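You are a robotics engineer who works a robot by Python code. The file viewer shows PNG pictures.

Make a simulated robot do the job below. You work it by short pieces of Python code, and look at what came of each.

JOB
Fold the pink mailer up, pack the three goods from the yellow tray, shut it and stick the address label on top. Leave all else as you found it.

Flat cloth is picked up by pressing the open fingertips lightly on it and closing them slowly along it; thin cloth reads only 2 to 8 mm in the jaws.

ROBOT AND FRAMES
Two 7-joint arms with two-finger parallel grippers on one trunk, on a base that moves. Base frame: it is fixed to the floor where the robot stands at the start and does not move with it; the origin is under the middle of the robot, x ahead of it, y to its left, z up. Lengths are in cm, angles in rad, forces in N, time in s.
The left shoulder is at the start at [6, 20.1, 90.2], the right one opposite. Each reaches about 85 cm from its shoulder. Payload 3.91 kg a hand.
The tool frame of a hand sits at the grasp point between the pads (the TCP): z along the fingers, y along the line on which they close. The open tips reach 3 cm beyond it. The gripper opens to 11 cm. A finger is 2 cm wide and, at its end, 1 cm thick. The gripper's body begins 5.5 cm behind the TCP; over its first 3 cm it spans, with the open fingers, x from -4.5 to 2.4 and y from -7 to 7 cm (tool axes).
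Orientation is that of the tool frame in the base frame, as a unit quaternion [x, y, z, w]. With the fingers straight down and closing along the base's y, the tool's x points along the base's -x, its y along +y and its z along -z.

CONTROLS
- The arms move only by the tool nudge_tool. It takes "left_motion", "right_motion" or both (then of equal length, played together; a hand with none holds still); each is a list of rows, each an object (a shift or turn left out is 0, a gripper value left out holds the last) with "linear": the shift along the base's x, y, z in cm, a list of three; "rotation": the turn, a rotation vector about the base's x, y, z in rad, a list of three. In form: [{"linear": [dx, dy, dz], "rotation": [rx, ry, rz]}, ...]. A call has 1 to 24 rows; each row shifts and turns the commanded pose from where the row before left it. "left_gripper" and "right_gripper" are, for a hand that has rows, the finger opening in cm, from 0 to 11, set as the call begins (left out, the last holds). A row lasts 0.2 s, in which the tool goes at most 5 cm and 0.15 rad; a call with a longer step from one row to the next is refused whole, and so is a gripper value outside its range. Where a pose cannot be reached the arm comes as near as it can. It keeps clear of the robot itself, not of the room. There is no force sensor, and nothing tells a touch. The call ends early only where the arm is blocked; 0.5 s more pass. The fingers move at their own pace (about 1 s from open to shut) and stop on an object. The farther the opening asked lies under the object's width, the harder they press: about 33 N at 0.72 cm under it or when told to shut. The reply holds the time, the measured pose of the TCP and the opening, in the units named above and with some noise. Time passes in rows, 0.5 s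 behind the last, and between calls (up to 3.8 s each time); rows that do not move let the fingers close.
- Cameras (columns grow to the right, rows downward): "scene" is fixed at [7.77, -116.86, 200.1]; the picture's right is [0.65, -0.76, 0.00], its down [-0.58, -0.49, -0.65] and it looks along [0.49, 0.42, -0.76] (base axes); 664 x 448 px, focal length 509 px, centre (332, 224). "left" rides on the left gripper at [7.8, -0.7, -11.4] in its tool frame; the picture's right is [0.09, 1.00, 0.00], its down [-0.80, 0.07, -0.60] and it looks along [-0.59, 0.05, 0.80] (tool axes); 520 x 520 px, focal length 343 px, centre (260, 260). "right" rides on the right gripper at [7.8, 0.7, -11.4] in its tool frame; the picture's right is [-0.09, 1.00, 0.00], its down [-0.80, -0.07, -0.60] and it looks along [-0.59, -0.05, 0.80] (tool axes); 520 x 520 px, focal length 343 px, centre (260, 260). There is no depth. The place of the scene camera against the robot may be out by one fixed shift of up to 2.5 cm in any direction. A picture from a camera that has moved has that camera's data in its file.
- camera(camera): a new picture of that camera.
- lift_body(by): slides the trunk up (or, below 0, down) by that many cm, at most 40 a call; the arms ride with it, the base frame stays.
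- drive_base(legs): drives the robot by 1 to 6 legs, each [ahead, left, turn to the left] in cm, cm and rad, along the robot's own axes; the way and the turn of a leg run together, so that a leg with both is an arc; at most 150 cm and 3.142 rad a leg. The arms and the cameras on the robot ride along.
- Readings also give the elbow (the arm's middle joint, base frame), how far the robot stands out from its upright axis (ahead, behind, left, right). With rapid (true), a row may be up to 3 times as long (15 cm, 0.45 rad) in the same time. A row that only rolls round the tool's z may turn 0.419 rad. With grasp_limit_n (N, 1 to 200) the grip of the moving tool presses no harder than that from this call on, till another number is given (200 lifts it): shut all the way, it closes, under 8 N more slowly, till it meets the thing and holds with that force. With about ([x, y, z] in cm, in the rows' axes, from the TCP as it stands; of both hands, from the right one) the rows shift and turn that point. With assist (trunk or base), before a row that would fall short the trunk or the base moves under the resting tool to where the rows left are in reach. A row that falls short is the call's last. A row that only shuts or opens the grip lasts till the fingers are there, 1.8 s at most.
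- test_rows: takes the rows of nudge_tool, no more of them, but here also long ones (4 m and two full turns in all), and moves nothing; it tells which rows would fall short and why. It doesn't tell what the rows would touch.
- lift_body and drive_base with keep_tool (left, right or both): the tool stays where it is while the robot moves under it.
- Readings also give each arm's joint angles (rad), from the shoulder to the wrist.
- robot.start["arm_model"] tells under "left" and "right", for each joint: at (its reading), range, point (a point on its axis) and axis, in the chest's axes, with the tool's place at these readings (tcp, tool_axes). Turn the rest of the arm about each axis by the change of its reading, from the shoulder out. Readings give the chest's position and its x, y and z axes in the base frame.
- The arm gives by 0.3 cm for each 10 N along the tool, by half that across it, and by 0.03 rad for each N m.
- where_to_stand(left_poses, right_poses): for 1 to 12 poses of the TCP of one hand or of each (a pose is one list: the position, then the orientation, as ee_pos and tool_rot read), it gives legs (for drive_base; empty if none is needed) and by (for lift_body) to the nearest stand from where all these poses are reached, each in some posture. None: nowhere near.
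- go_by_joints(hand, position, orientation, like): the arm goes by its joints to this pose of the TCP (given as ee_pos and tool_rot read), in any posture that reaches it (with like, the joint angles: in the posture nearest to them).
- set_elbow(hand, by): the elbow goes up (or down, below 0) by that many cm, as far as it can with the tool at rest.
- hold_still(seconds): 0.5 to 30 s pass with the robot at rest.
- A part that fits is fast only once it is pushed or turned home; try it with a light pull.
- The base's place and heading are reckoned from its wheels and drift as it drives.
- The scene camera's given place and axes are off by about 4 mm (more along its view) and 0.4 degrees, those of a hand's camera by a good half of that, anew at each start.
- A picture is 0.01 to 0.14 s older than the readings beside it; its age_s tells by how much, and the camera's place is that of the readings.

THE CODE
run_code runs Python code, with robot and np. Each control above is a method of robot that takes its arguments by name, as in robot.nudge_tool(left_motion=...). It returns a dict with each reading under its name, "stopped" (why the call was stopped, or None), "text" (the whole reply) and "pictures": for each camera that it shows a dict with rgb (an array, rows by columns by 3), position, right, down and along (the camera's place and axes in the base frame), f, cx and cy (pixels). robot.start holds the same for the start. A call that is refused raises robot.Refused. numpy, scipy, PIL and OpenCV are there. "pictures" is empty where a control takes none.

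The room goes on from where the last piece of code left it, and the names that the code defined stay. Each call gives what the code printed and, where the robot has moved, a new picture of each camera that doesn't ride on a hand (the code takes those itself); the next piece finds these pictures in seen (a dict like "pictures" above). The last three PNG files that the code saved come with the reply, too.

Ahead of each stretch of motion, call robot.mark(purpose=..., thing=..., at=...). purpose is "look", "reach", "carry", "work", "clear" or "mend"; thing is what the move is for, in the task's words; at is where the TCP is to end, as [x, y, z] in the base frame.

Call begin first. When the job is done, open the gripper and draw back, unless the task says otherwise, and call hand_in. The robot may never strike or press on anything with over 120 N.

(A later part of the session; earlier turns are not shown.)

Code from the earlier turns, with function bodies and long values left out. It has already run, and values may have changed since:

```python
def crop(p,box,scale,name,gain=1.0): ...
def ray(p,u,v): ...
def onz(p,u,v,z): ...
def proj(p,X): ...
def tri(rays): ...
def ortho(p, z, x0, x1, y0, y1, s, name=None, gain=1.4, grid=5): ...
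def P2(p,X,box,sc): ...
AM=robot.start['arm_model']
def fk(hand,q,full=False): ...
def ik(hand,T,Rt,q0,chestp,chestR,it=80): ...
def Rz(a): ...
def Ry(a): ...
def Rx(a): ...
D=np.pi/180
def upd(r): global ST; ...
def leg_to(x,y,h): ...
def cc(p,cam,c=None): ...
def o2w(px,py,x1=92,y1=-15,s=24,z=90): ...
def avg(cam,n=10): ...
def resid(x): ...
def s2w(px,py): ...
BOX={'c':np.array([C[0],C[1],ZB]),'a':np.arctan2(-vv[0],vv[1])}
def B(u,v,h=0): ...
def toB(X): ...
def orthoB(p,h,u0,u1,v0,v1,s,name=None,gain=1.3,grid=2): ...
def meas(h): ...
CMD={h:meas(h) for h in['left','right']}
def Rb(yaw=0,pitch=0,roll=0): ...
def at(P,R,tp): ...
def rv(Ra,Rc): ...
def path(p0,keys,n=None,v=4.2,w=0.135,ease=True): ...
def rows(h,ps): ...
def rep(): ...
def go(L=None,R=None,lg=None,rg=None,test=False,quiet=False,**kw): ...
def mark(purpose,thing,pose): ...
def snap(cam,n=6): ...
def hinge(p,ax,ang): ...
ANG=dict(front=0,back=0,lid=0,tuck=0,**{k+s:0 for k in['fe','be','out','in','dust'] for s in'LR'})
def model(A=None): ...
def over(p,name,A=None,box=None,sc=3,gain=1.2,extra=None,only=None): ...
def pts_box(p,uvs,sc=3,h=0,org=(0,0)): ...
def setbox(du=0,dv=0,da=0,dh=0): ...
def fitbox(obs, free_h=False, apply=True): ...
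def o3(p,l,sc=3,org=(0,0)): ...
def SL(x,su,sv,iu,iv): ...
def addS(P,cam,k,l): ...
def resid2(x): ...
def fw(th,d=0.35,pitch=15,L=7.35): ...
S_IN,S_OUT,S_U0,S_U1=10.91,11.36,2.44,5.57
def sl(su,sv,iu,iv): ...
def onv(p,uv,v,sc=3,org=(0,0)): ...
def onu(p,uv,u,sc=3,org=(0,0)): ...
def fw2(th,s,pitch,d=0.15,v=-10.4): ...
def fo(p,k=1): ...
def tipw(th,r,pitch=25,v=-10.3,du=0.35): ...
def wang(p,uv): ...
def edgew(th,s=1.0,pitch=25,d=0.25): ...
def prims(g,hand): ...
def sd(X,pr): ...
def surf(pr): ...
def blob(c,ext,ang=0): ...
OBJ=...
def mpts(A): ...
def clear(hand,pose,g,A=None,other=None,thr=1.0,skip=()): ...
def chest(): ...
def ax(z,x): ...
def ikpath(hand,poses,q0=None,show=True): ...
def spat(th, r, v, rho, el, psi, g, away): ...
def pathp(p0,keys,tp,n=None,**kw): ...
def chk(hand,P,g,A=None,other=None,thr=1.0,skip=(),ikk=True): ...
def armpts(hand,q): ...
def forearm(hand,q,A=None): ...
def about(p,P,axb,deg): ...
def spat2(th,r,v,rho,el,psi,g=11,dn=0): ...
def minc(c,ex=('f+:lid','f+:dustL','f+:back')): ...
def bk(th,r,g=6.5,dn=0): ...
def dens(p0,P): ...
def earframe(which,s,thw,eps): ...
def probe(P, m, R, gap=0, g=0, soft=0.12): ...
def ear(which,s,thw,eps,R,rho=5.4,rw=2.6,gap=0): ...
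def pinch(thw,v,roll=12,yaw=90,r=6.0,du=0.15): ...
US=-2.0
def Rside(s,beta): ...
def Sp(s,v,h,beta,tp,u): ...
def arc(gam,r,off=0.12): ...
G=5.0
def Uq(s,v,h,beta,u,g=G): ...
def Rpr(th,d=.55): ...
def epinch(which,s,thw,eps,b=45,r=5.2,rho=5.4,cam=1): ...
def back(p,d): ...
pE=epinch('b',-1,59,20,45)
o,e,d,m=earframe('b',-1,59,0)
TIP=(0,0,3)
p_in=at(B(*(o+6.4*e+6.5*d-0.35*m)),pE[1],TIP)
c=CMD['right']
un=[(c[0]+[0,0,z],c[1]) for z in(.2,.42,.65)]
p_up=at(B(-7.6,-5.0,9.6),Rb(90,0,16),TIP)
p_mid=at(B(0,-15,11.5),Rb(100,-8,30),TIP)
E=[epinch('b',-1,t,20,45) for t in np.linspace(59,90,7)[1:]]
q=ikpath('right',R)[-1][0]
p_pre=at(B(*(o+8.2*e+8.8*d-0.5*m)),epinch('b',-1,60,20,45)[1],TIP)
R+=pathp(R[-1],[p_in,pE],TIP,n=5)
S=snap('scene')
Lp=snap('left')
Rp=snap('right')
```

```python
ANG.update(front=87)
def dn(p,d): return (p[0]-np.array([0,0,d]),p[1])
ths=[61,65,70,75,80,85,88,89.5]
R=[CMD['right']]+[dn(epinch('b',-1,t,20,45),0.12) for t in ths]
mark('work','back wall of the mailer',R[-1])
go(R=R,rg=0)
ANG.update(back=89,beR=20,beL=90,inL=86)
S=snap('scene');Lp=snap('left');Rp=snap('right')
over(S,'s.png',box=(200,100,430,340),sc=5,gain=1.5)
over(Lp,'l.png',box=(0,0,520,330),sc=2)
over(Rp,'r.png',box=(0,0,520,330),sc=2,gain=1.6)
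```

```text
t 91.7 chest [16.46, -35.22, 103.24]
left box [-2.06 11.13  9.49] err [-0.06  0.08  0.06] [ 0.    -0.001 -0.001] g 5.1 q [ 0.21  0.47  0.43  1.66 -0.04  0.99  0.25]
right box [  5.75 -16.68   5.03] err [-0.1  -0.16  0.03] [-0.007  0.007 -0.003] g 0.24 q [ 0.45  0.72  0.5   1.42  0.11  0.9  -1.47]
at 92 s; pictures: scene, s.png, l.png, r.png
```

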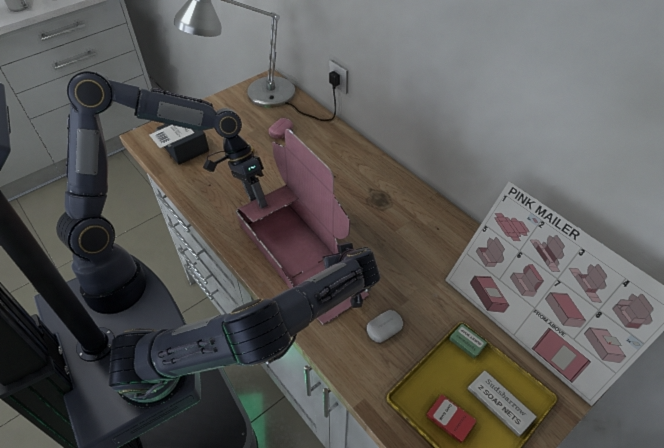

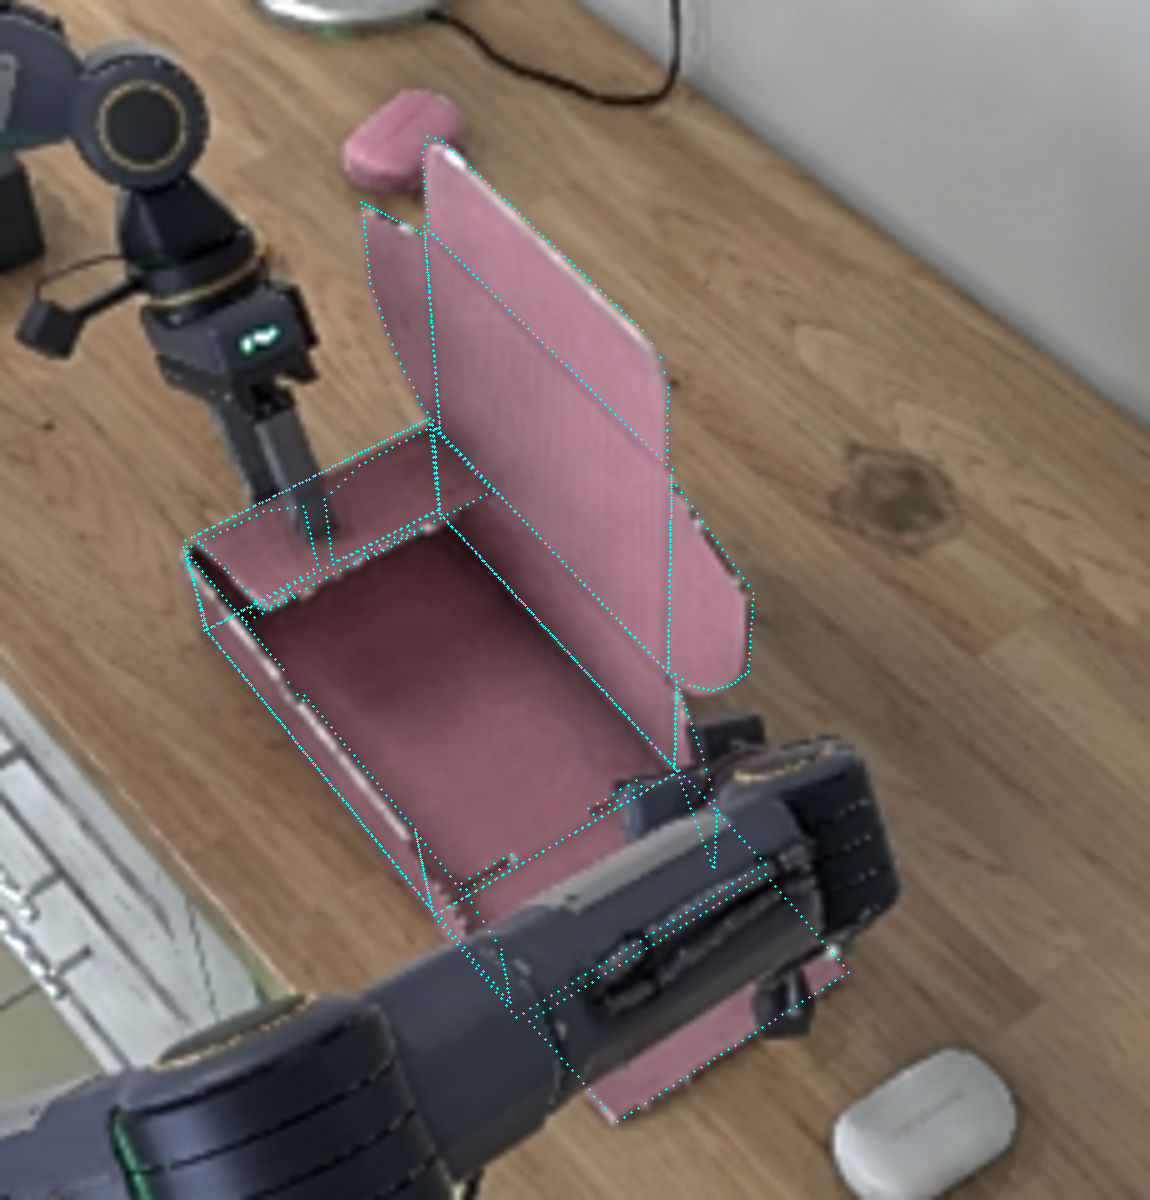

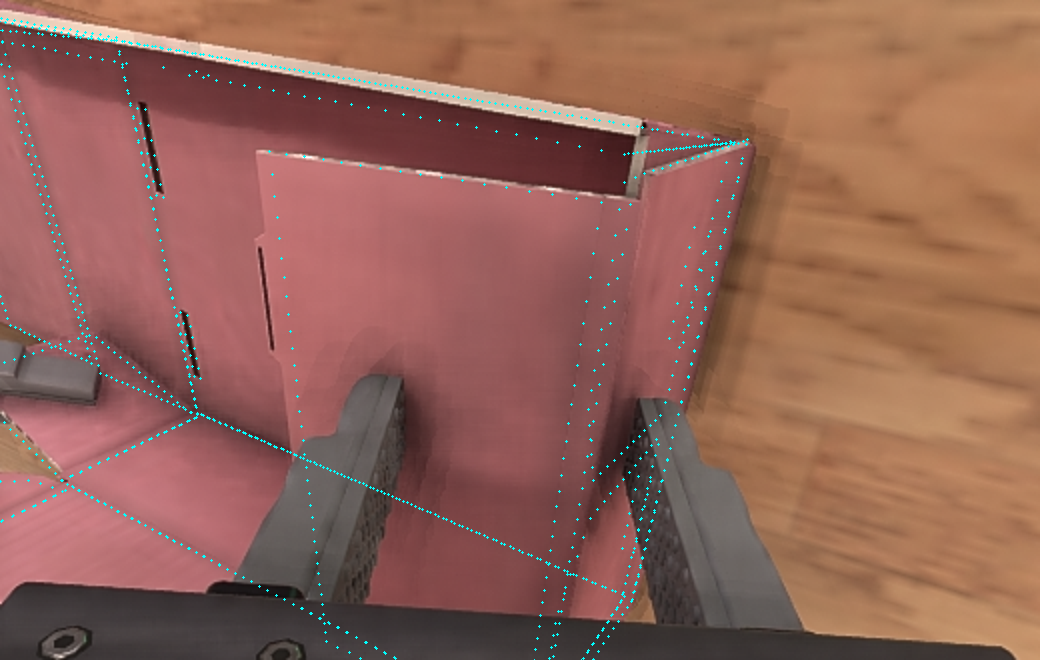

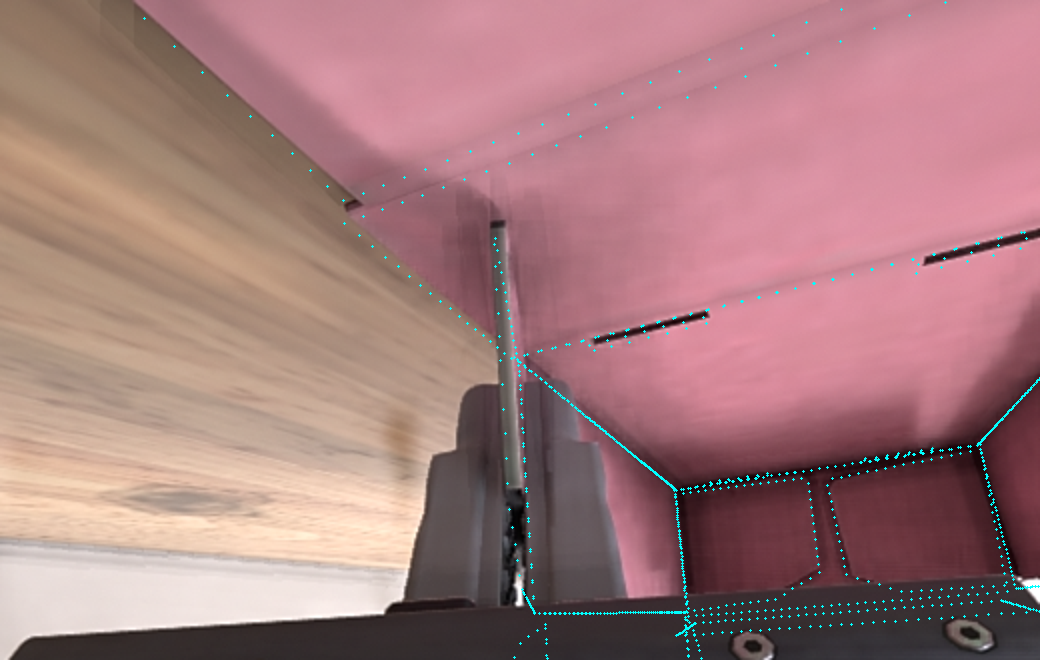

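```python
keys=[Uq(1,7.17,6.31,68,US),Uq(1,6.97,4.6,77,US)]
L=path(CMD['left'],keys,n=5)
for p in L: print(toB(p[0]+p[1]@[0,-G/2,3]).round(2),toB(p[0]+p[1]@[0,G/2,3]).round(2))
chk('left',L,G,other=(CMD['right'],.25),skip=('inL','outL','feL'))
mark('work','left inner wall of the mailer',L[-1])
go(L)
ANG.update(inL=127,front=85)
S=snap('scene');Lp=snap('left');Rp=snap('right')
over(S,'s.png',box=(200,100,430,340),sc=5,gain=1.5)
over(Lp,'l.png',box=(0,0,520,330),sc=2)
crop(Rp,(300,170,520,330),5,'r.png',2.2)
```

```text
[-2.    7.32  7.43] [-2.   11.77  5.16]
[-2.    7.19  6.47] [-2.   11.8   4.53]
[-2.    7.08  5.6 ] [-2.   11.82  4.01]
[-2.    7.01  4.93] [-2.   11.84  3.64]
[-2.    6.97  4.6 ] [-2.   11.84  3.48]
4 0.0 [-0.03  0.54  0.3   1.63 -0.32  1.04  0.52] {}
t 93.3 chest [16.46, -35.24, 103.23]
left box [-2.13 10.03  7.23] err [-0.13 -0.05  0.27] [ 0.003 -0.002 -0.006] g 5.05 q [-0.04  0.53  0.3   1.63 -0.32  1.04  0.52]
right box [  5.58 -16.55   4.9 ] err [-0.27 -0.02 -0.1 ] [-0.007 -0.003 -0.001] g 0.24 q [ 0.46  0.72  0.51  1.43  0.12  0.88 -1.48]
at 93 s; pictures: scene, s.png, l.png, r.png
```

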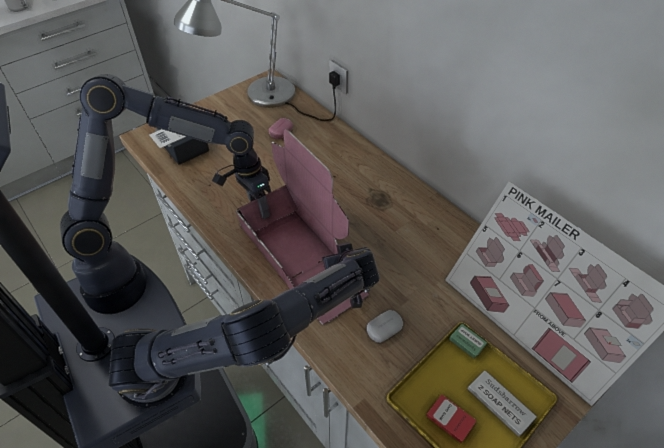

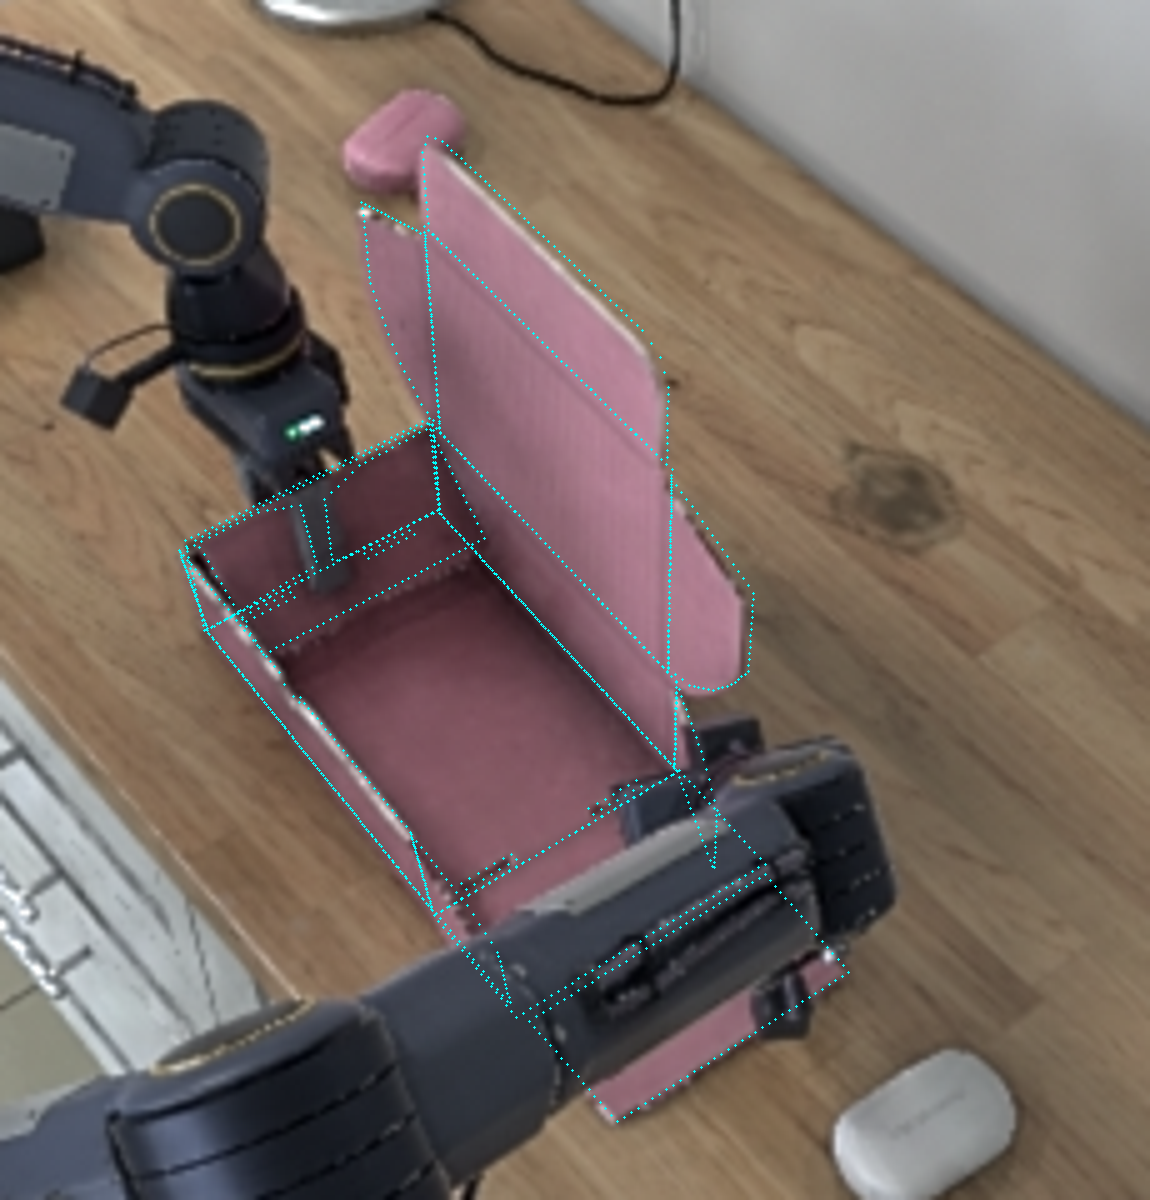

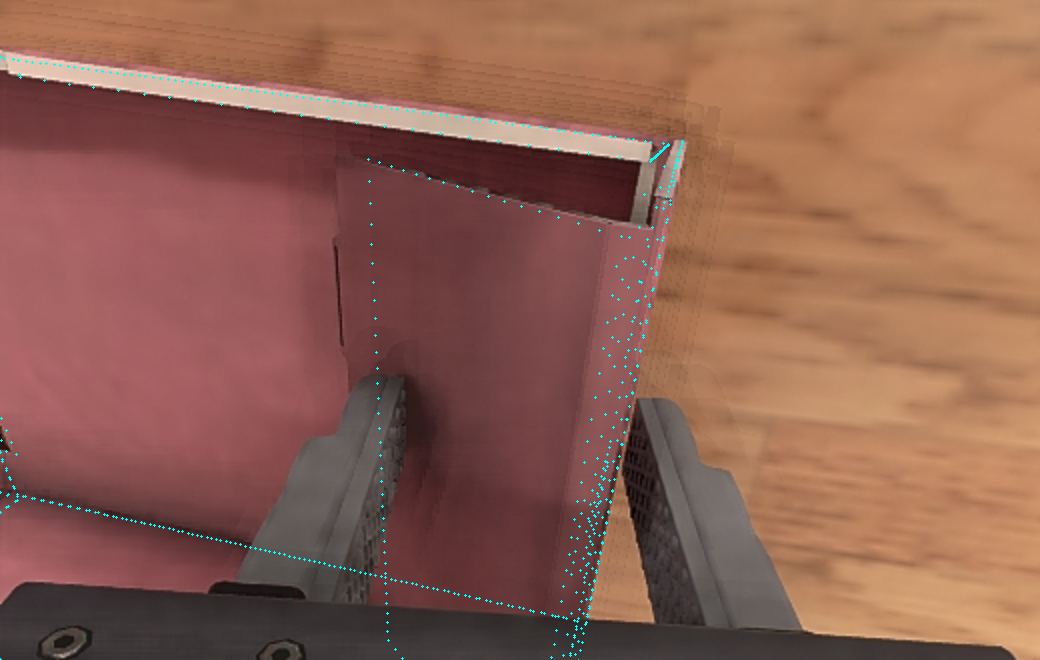

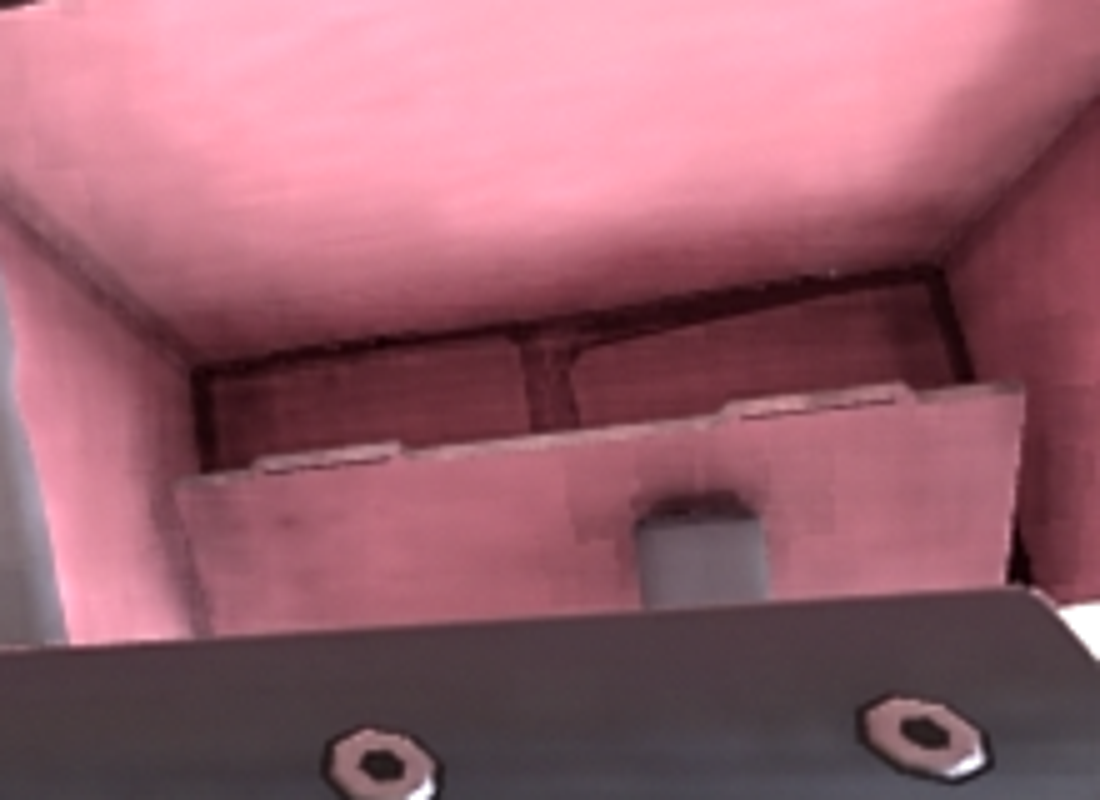

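```python
def Tq(s,v,h,beta,u): return Sp(s,v,h,beta,(0,0,0),u)
L=[Tq(1,*k,US) for k in[(10.15,6.75,79),(10.35,6.35,82),(10.65,5.95,85),(10.95,5.7,87.5),(11.25,5.55,89.3),(11.45,5.5,90)]]
chk('left',L,[4.5,3.9,3,2.2,1.4,.8],other=(CMD['right'],.25),skip=('inL','outL','feL'))
mark('work','left inner wall of the mailer',L[-1])
r=go(L,lg=0,grasp_limit_n=7.5)
print(r['text'])
ANG.update(inL=180)
S=snap('scene');Lp=snap('left');Rp=snap('right')
over(S,'s.png',box=(200,100,430,340),sc=5,gain=1.5)
over(Lp,'l.png',box=(0,0,520,330),sc=2)
crop(Rp,(300,170,520,330),5,'r.png',2.2)
```

```text
5 0.0 [-0.16  0.59  0.2   1.61 -0.49  1.13  0.66] {}
t 95.3 chest [16.47, -35.26, 103.25]
left box [-2.17 11.38  5.49] err [-0.17 -0.07 -0.01] [-0.008 -0.003  0.002] g 2.69 q [-0.14  0.58  0.23  1.62 -0.5   1.13  0.67]
right box [  5.66 -16.45   5.04] err [-0.18  0.08  0.04] [-0.001  0.003  0.01 ] g 0.24 q [ 0.46  0.72  0.51  1.43  0.12  0.89 -1.48]
time_s: 95.3
left_ee_pos: [65.35, -38.12, 96.82]
left_tool_rot: [0.111, 0.994, -0.004, 0.001]
left_grip_width: 2.69
left_joint angles: [-0.138, 0.579, 0.234, 1.621, -0.504, 1.126, 0.668]
left_elbow: [47.51, -15.76, 130.61]
right_ee_pos: [66.81, -66.99, 96.37]
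right_tool_rot: [-0.445, 0.811, 0.188, 0.331]
right_grip_width: 0.24
right_joint angles: [0.456, 0.724, 0.511, 1.431, 0.115, 0.892, -1.478]
right_elbow: [30.47, -79.22, 123.44]
left joints allow a turn about the tool's z of: [4.014, -3.491]
trunk travel left (down, up): [-47.6, 11.4]
robot x, y, heading: [16.3, -35.16, -0.292]
stands out: [62.3, 28.7, 34.6, 45.7]
chest position: [16.47, -35.26, 103.25]
chest axes: [[0.9581, -0.2865, -0.0021], [0.2865, 0.9581, 0.0004], [0.0019, -0.001, 1.0]]
at 96 s; pictures: scene, s.png, l.png, r.png
```

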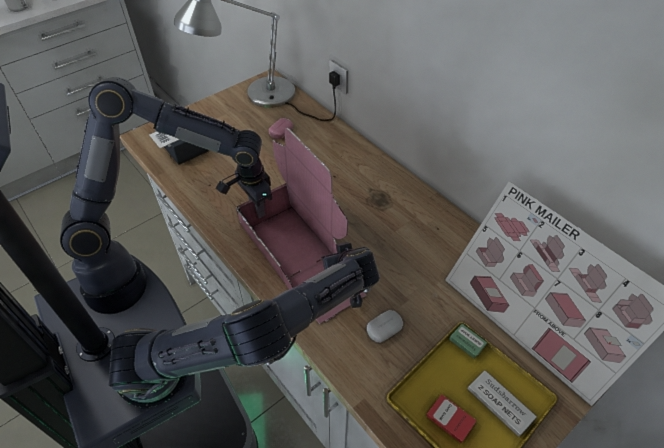

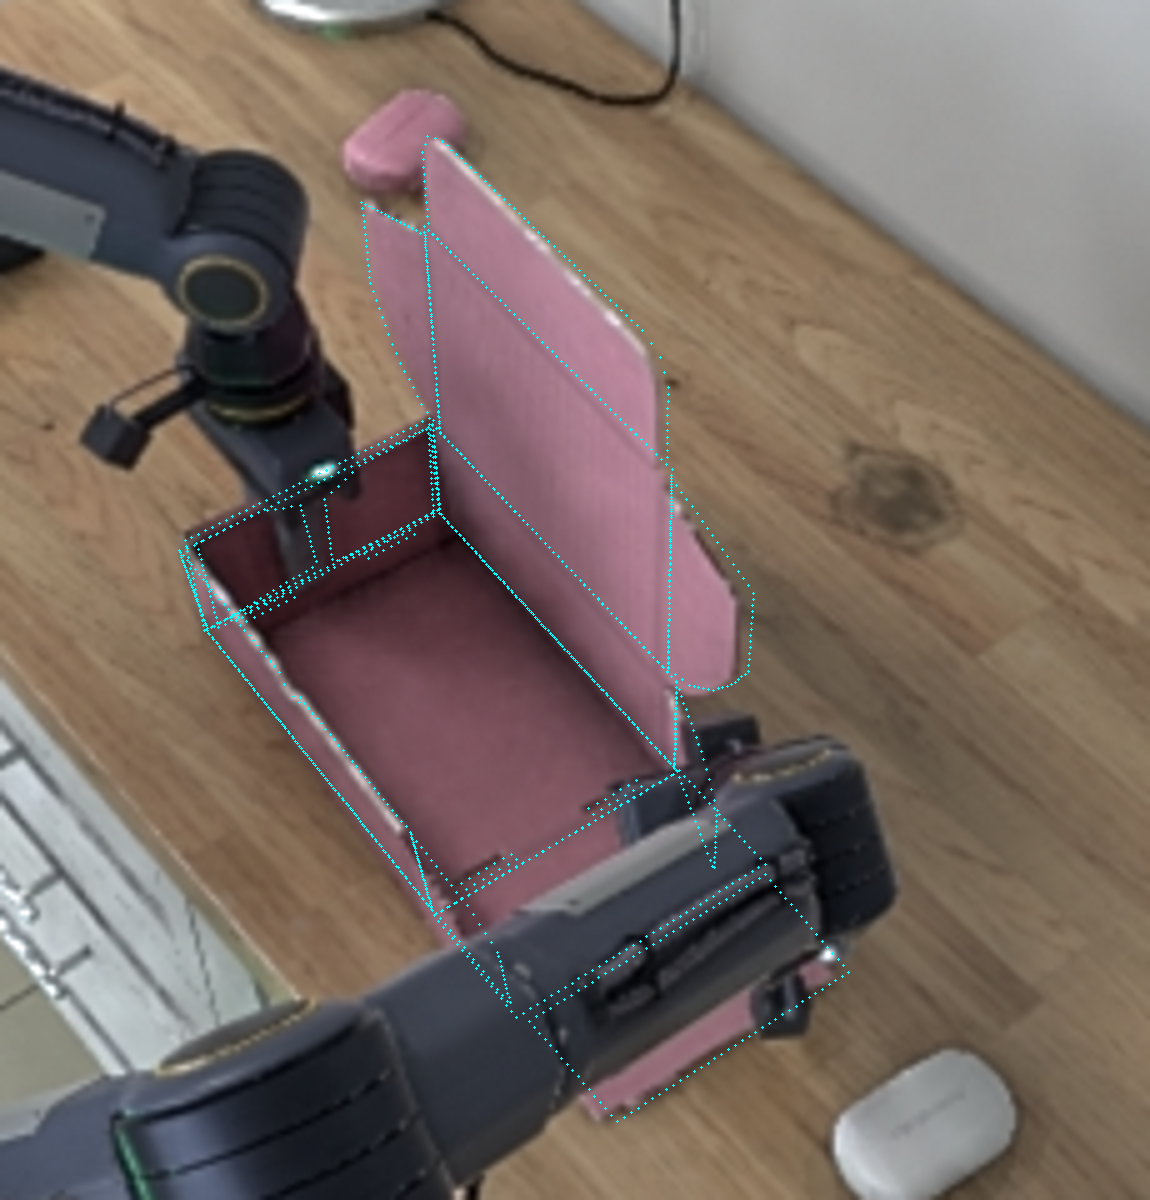

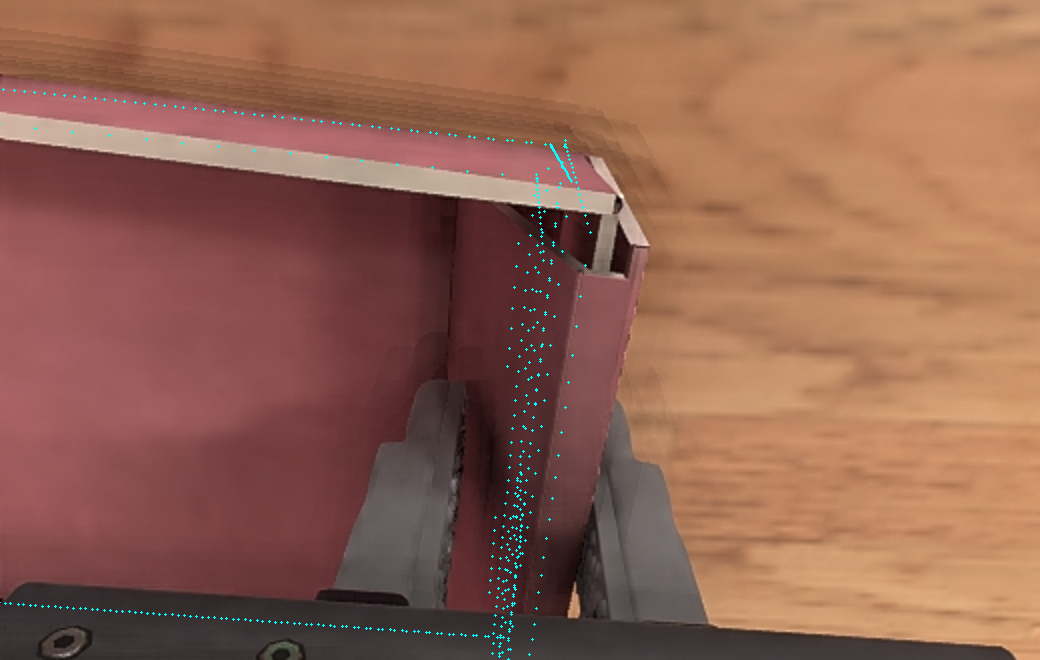

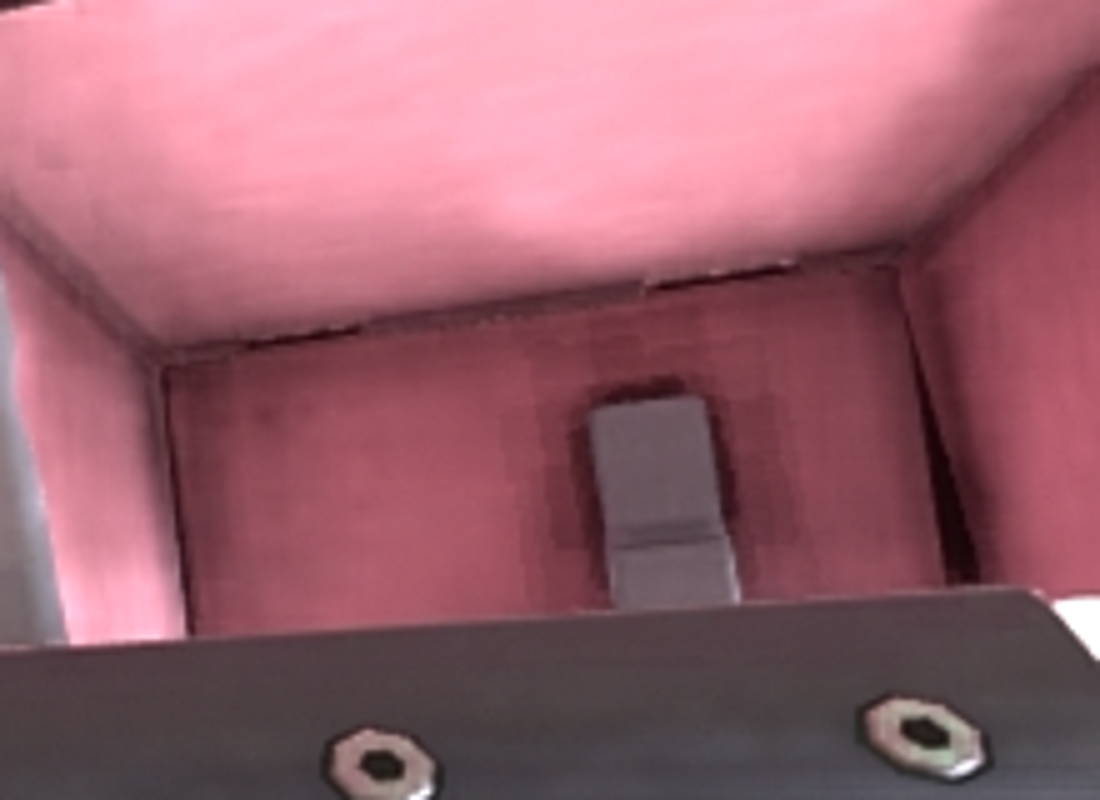

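```python
L=[Tq(1,11.55,5.53,90,US),Tq(1,11.65,5.55,90,US),Tq(1,11.65,5.55,90,US),Tq(1,11.65,5.55,90,US)]
mark('work','left inner wall of the mailer',L[-1])
r=go(L,lg=0,grasp_limit_n=200)
S=snap('scene');Lp=snap('left');Rp=snap('right')
over(S,'s.png',box=(200,100,430,340),sc=5,gain=1.5)
over(Lp,'l.png',box=(0,0,520,330),sc=2)
crop(Rp,(300,170,520,330),5,'r.png',2.2);print(robot.camera(camera='left').get('left_grip_width'))
```

```text
t 97.2 chest [16.45, -35.23, 103.25]
left box [-2.22 11.63  5.58] err [-0.22 -0.02  0.03] [-0.002 -0.002 -0.01 ] g 0.86 q [-0.14  0.58  0.23  1.62 -0.51  1.13  0.66]
right box [  5.63 -16.5    5.05] err [-0.22  0.03  0.05] [-0.006 -0.001  0.004] g 0.24 q [ 0.46  0.72  0.51  1.43  0.11  0.89 -1.48]
None
at 97 s; pictures: scene, s.png, l.png, r.png
```

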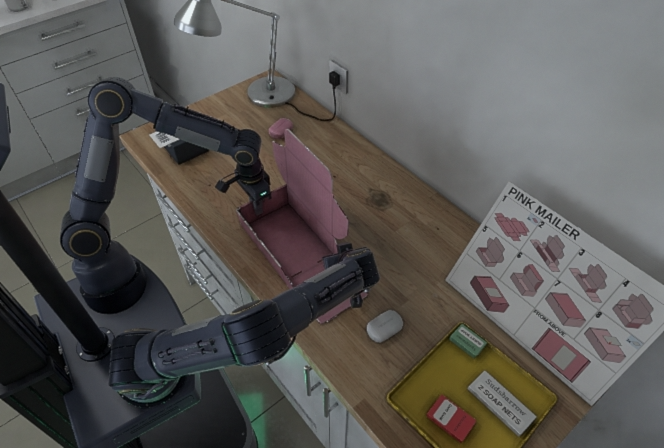

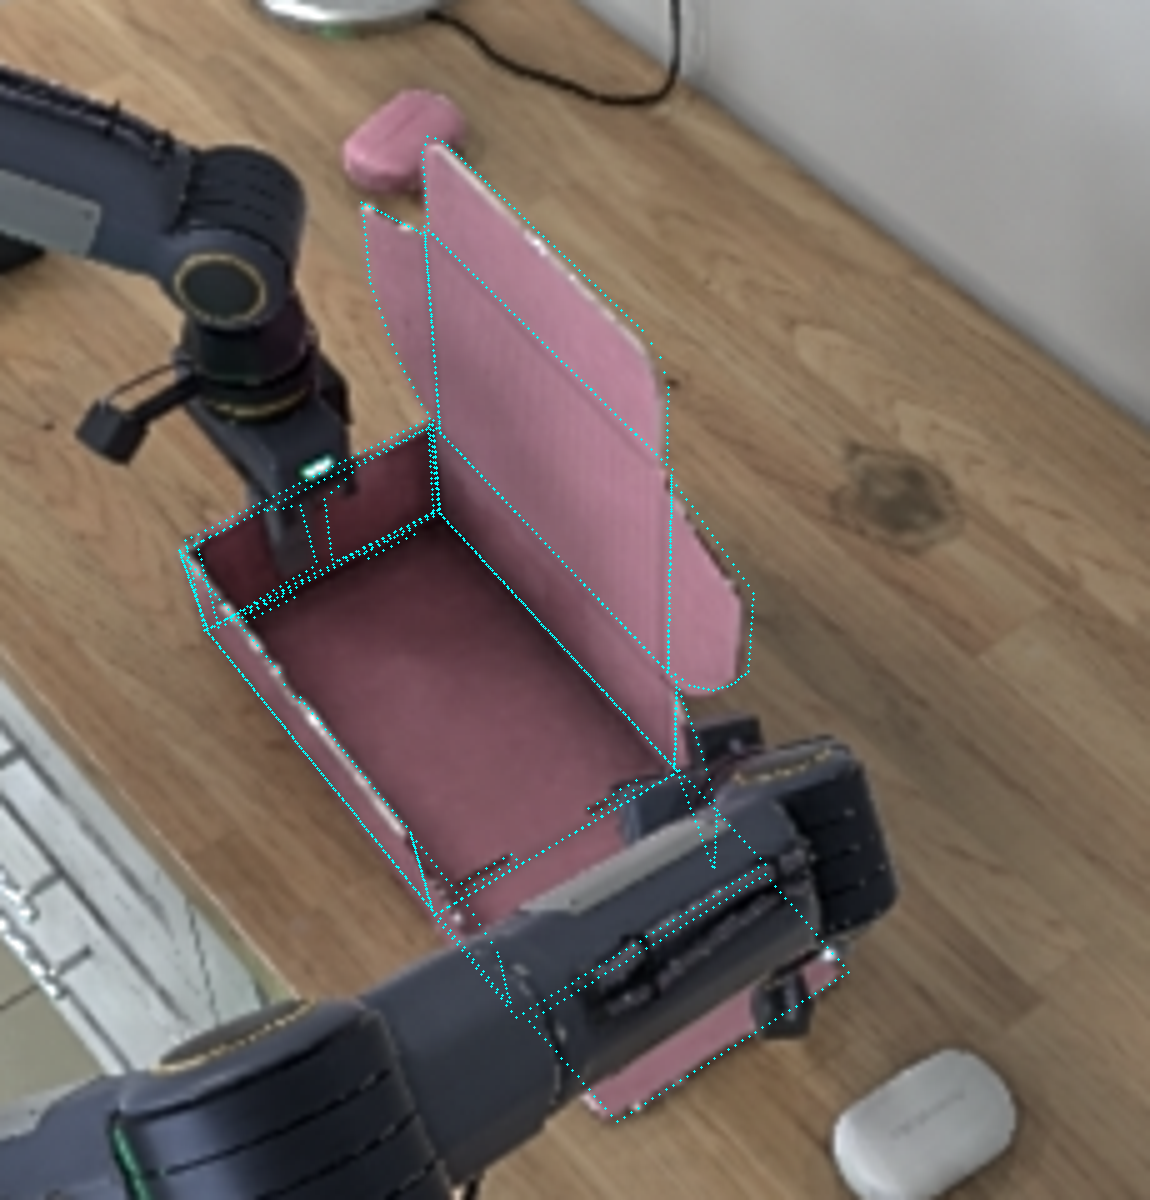

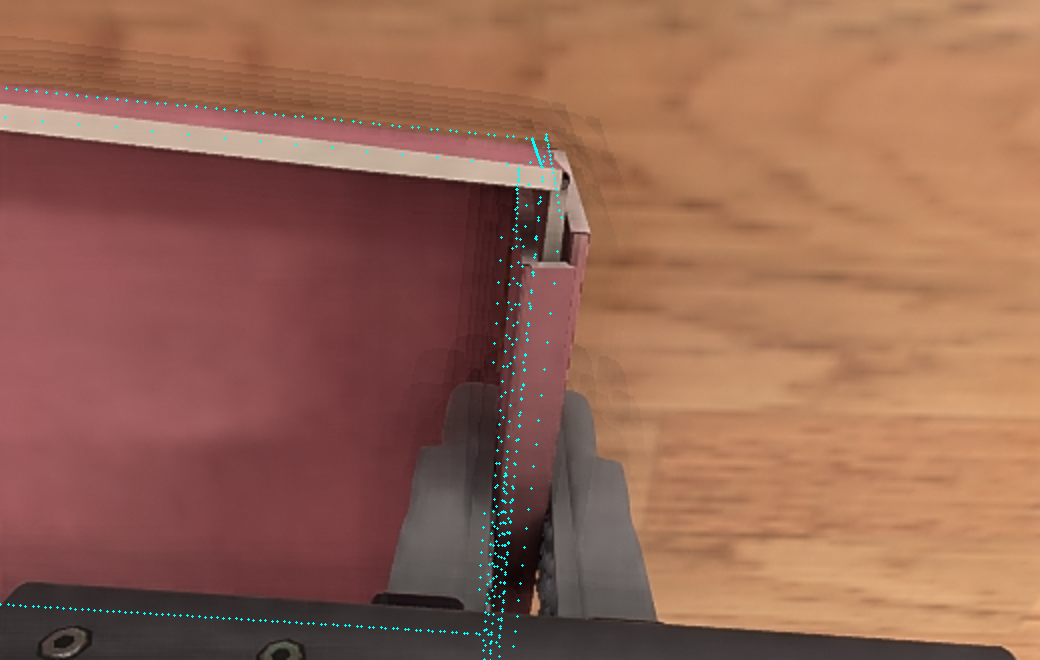

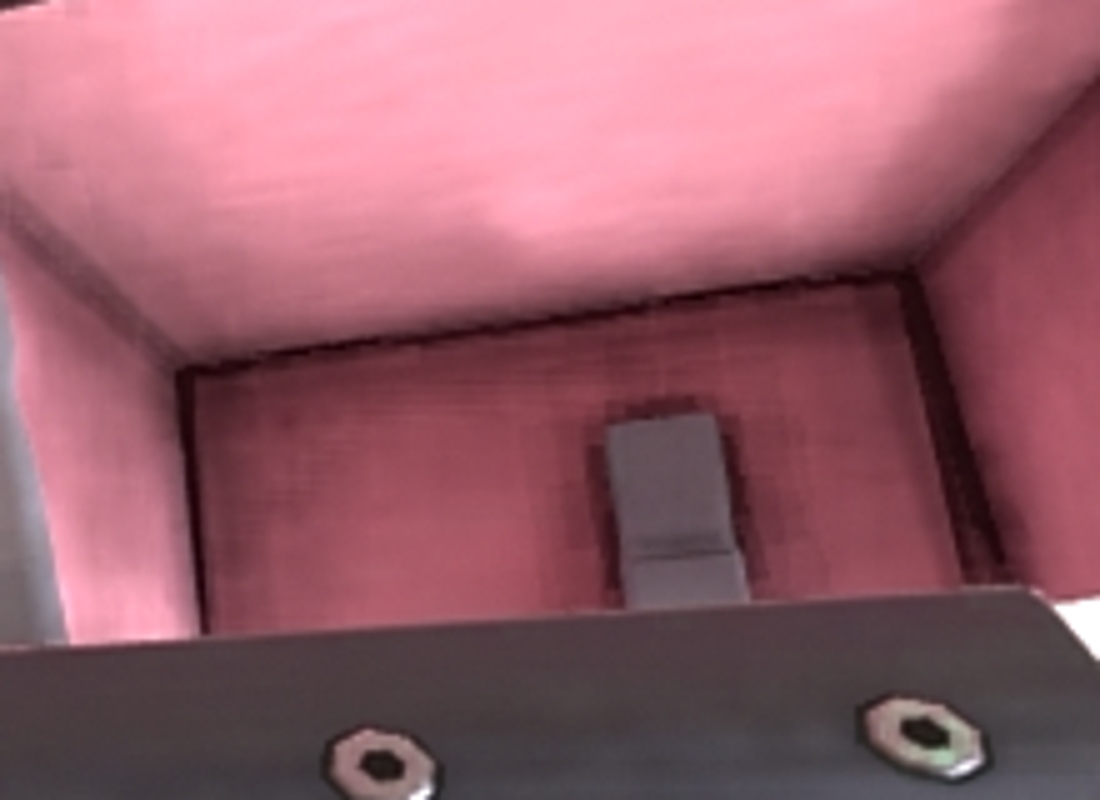

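```python
print(r['text']);print({k:v for k,v in r.items() if k not in('pictures','text')}.keys())
Rp=snap('right',16)
crop(Rp,(325,205,495,265),7,'r.png',3.2)
Lp=snap('left',12)
crop(Lp,(220,60,320,220),6,'l.png',2.2)
```

```text
time_s: 97.2
left_ee_pos: [65.36, -37.86, 96.91]
left_tool_rot: [0.117, 0.993, -0.001, 0.001]
left_grip_width: 0.86
left_joint angles: [-0.138, 0.576, 0.232, 1.62, -0.508, 1.133, 0.658]
left_elbow: [47.32, -15.79, 131.03]
right_ee_pos: [66.76, -67.03, 96.38]
right_tool_rot: [-0.443, 0.812, 0.184, 0.331]
right_grip_width: 0.24
right_joint angles: [0.456, 0.724, 0.51, 1.431, 0.113, 0.888, -1.478]
right_elbow: [30.34, -79.38, 123.82]
left joints allow a turn about the tool's z of: [4.014, -3.491]
trunk travel left (down, up): [-47.6, 11.4]
robot x, y, heading: [16.3, -35.16, -0.292]
stands out: [62.4, 28.7, 34.7, 45.7]
chest position: [16.45, -35.23, 103.25]
chest axes: [[0.9581, -0.2865, -0.0019], [0.2865, 0.9581, 0.0002], [0.0017, -0.0007, 1.0]]
dict_keys(['stopped', 'time_s', 'left_ee_pos', 'left_tool_rot', 'left_grip_width', 'left_joint angles', 'left_elbow', 'right_ee_pos', 'right_tool_rot', 'right_grip_width', 'right_joint angles', 'right_elbow', "left joints allow a turn about the tool's z of", 'trunk travel left (down, up)', 'robot x, y, heading', 'stands out', 'chest position', 'chest axes'])
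at 97 s; pictures: r.png, l.png
```

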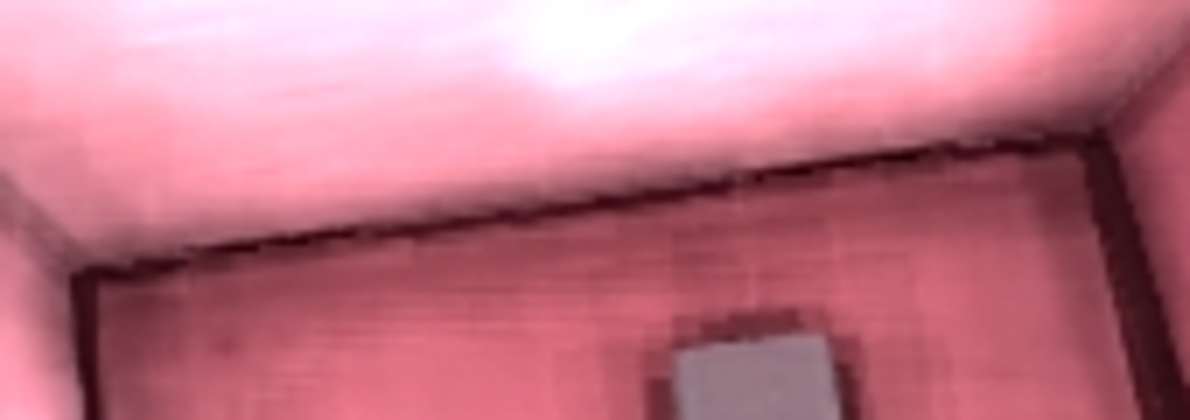

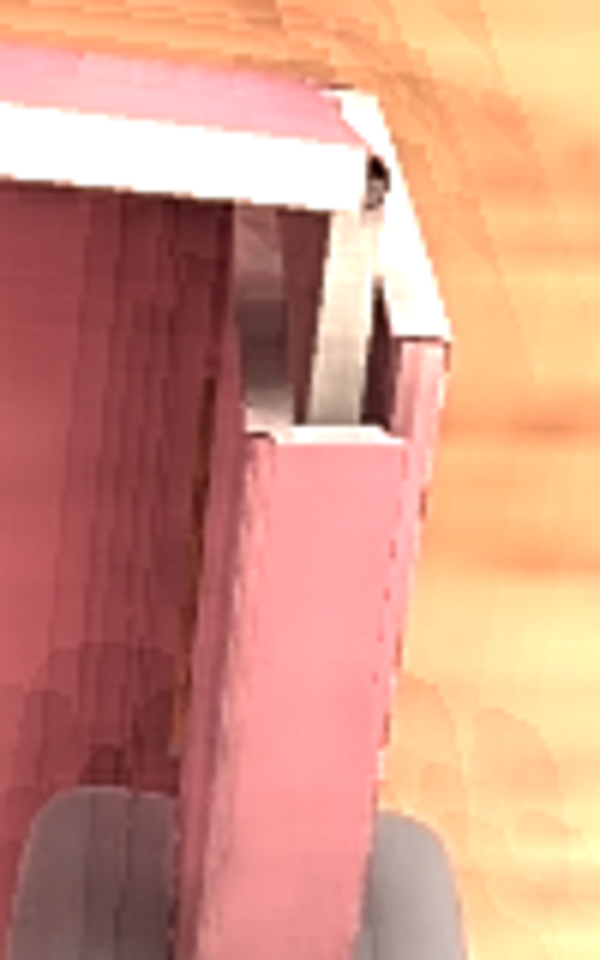

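```python
L=[Tq(1,11.65,h,90,US) for h in(5.3,4.95,4.6,4.3,4.15)]
mark('work','left inner wall of the mailer',L[-1])
r=go(L,lg=0,grasp_limit_n=14)
print(r['text'][:600])
Rp2=snap('right',16)
crop(Rp2,(325,205,495,265),7,'r.png',3.2)
Lp2=snap('left',12)
crop(Lp2,(220,60,320,220),6,'l.png',2.2)
```

```text
t 98.5 chest [16.33, -35.19, 103.16]
left box [-2.11 11.61  5.09] err [-0.11 -0.04  0.94] [ 0.003 -0.008 -0.012] g 0.97 q [-0.14  0.59  0.23  1.62 -0.52  1.12  0.66]
right box [  5.61 -16.51   5.05] err [-0.24  0.01  0.05] [-0.006 -0.     0.003] g 0.24 q [ 0.46  0.73  0.51  1.43  0.11  0.89 -1.48]
time_s: 98.5
left_ee_pos: [65.46, -37.91, 96.42]
left_tool_rot: [0.118, 0.993, 0.001, 0.004]
left_grip_width: 0.97
left_joint angles: [-0.138, 0.586, 0.227, 1.625, -0.515, 1.117, 0.661]
left_elbow: [47.76, -15.9, 130.6]
right_ee_pos: [66.74, -67.04, 96.38]
right_tool_rot: [-0.443, 0.813, 0.184, 0.331]
right_grip_width: 0.24
right_joint angles: [0.456, 0.726, 0.51, 1.429, 0.113, 0.887, -1.478]
right_elbow: [30.27, -79.16, 123.52]
left joints allow a turn about the tool's z of: [4.014, -3.491]
trunk travel left (down, up): [-47.6, 11.4]
robot x, y, heading: [16.3, -35.16, -0.292]
stands out: [62
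at 99 s; pictures: scene, r.png, l.png
```

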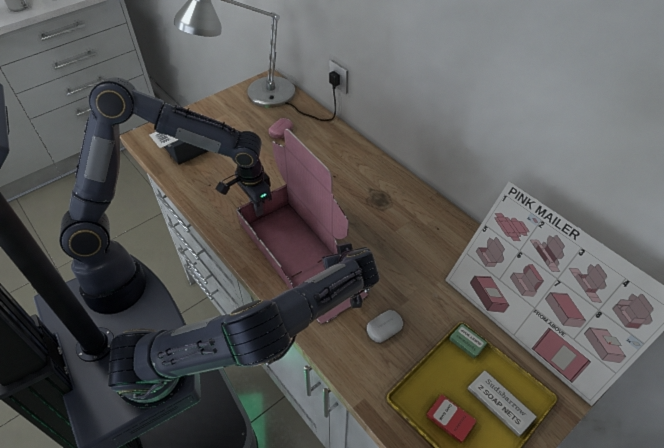

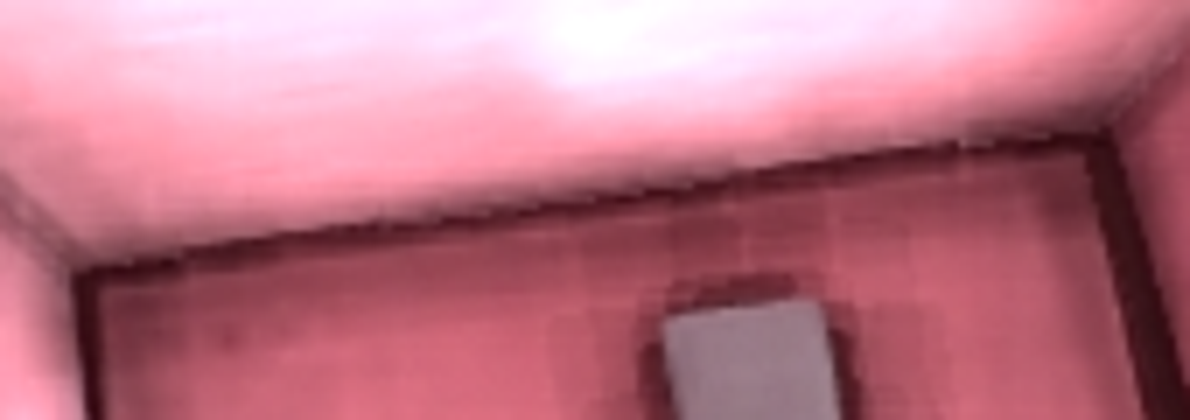

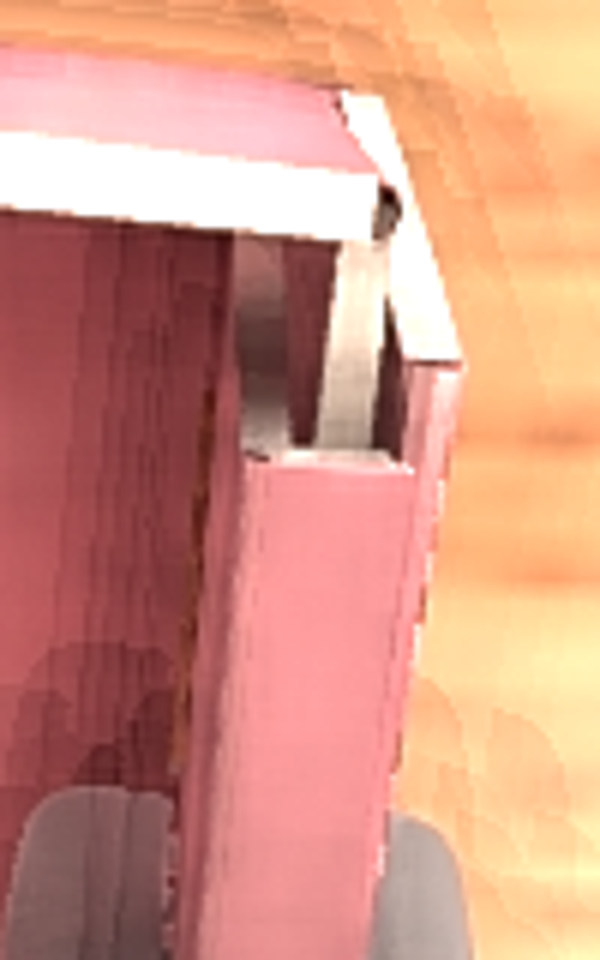

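```python
ANG.update(back=90,front=85,inL=180)
over(Rp2,'r.png',box=(0,0,520,330),sc=3,gain=1.5)
over(Lp2,'l.png',box=(0,0,520,330),sc=3,gain=1.3)
print(S_U0,S_U1,S_IN,S_OUT)
```

```text
2.44 5.57 10.91 11.36
at 99 s; pictures: r.png, l.png
```

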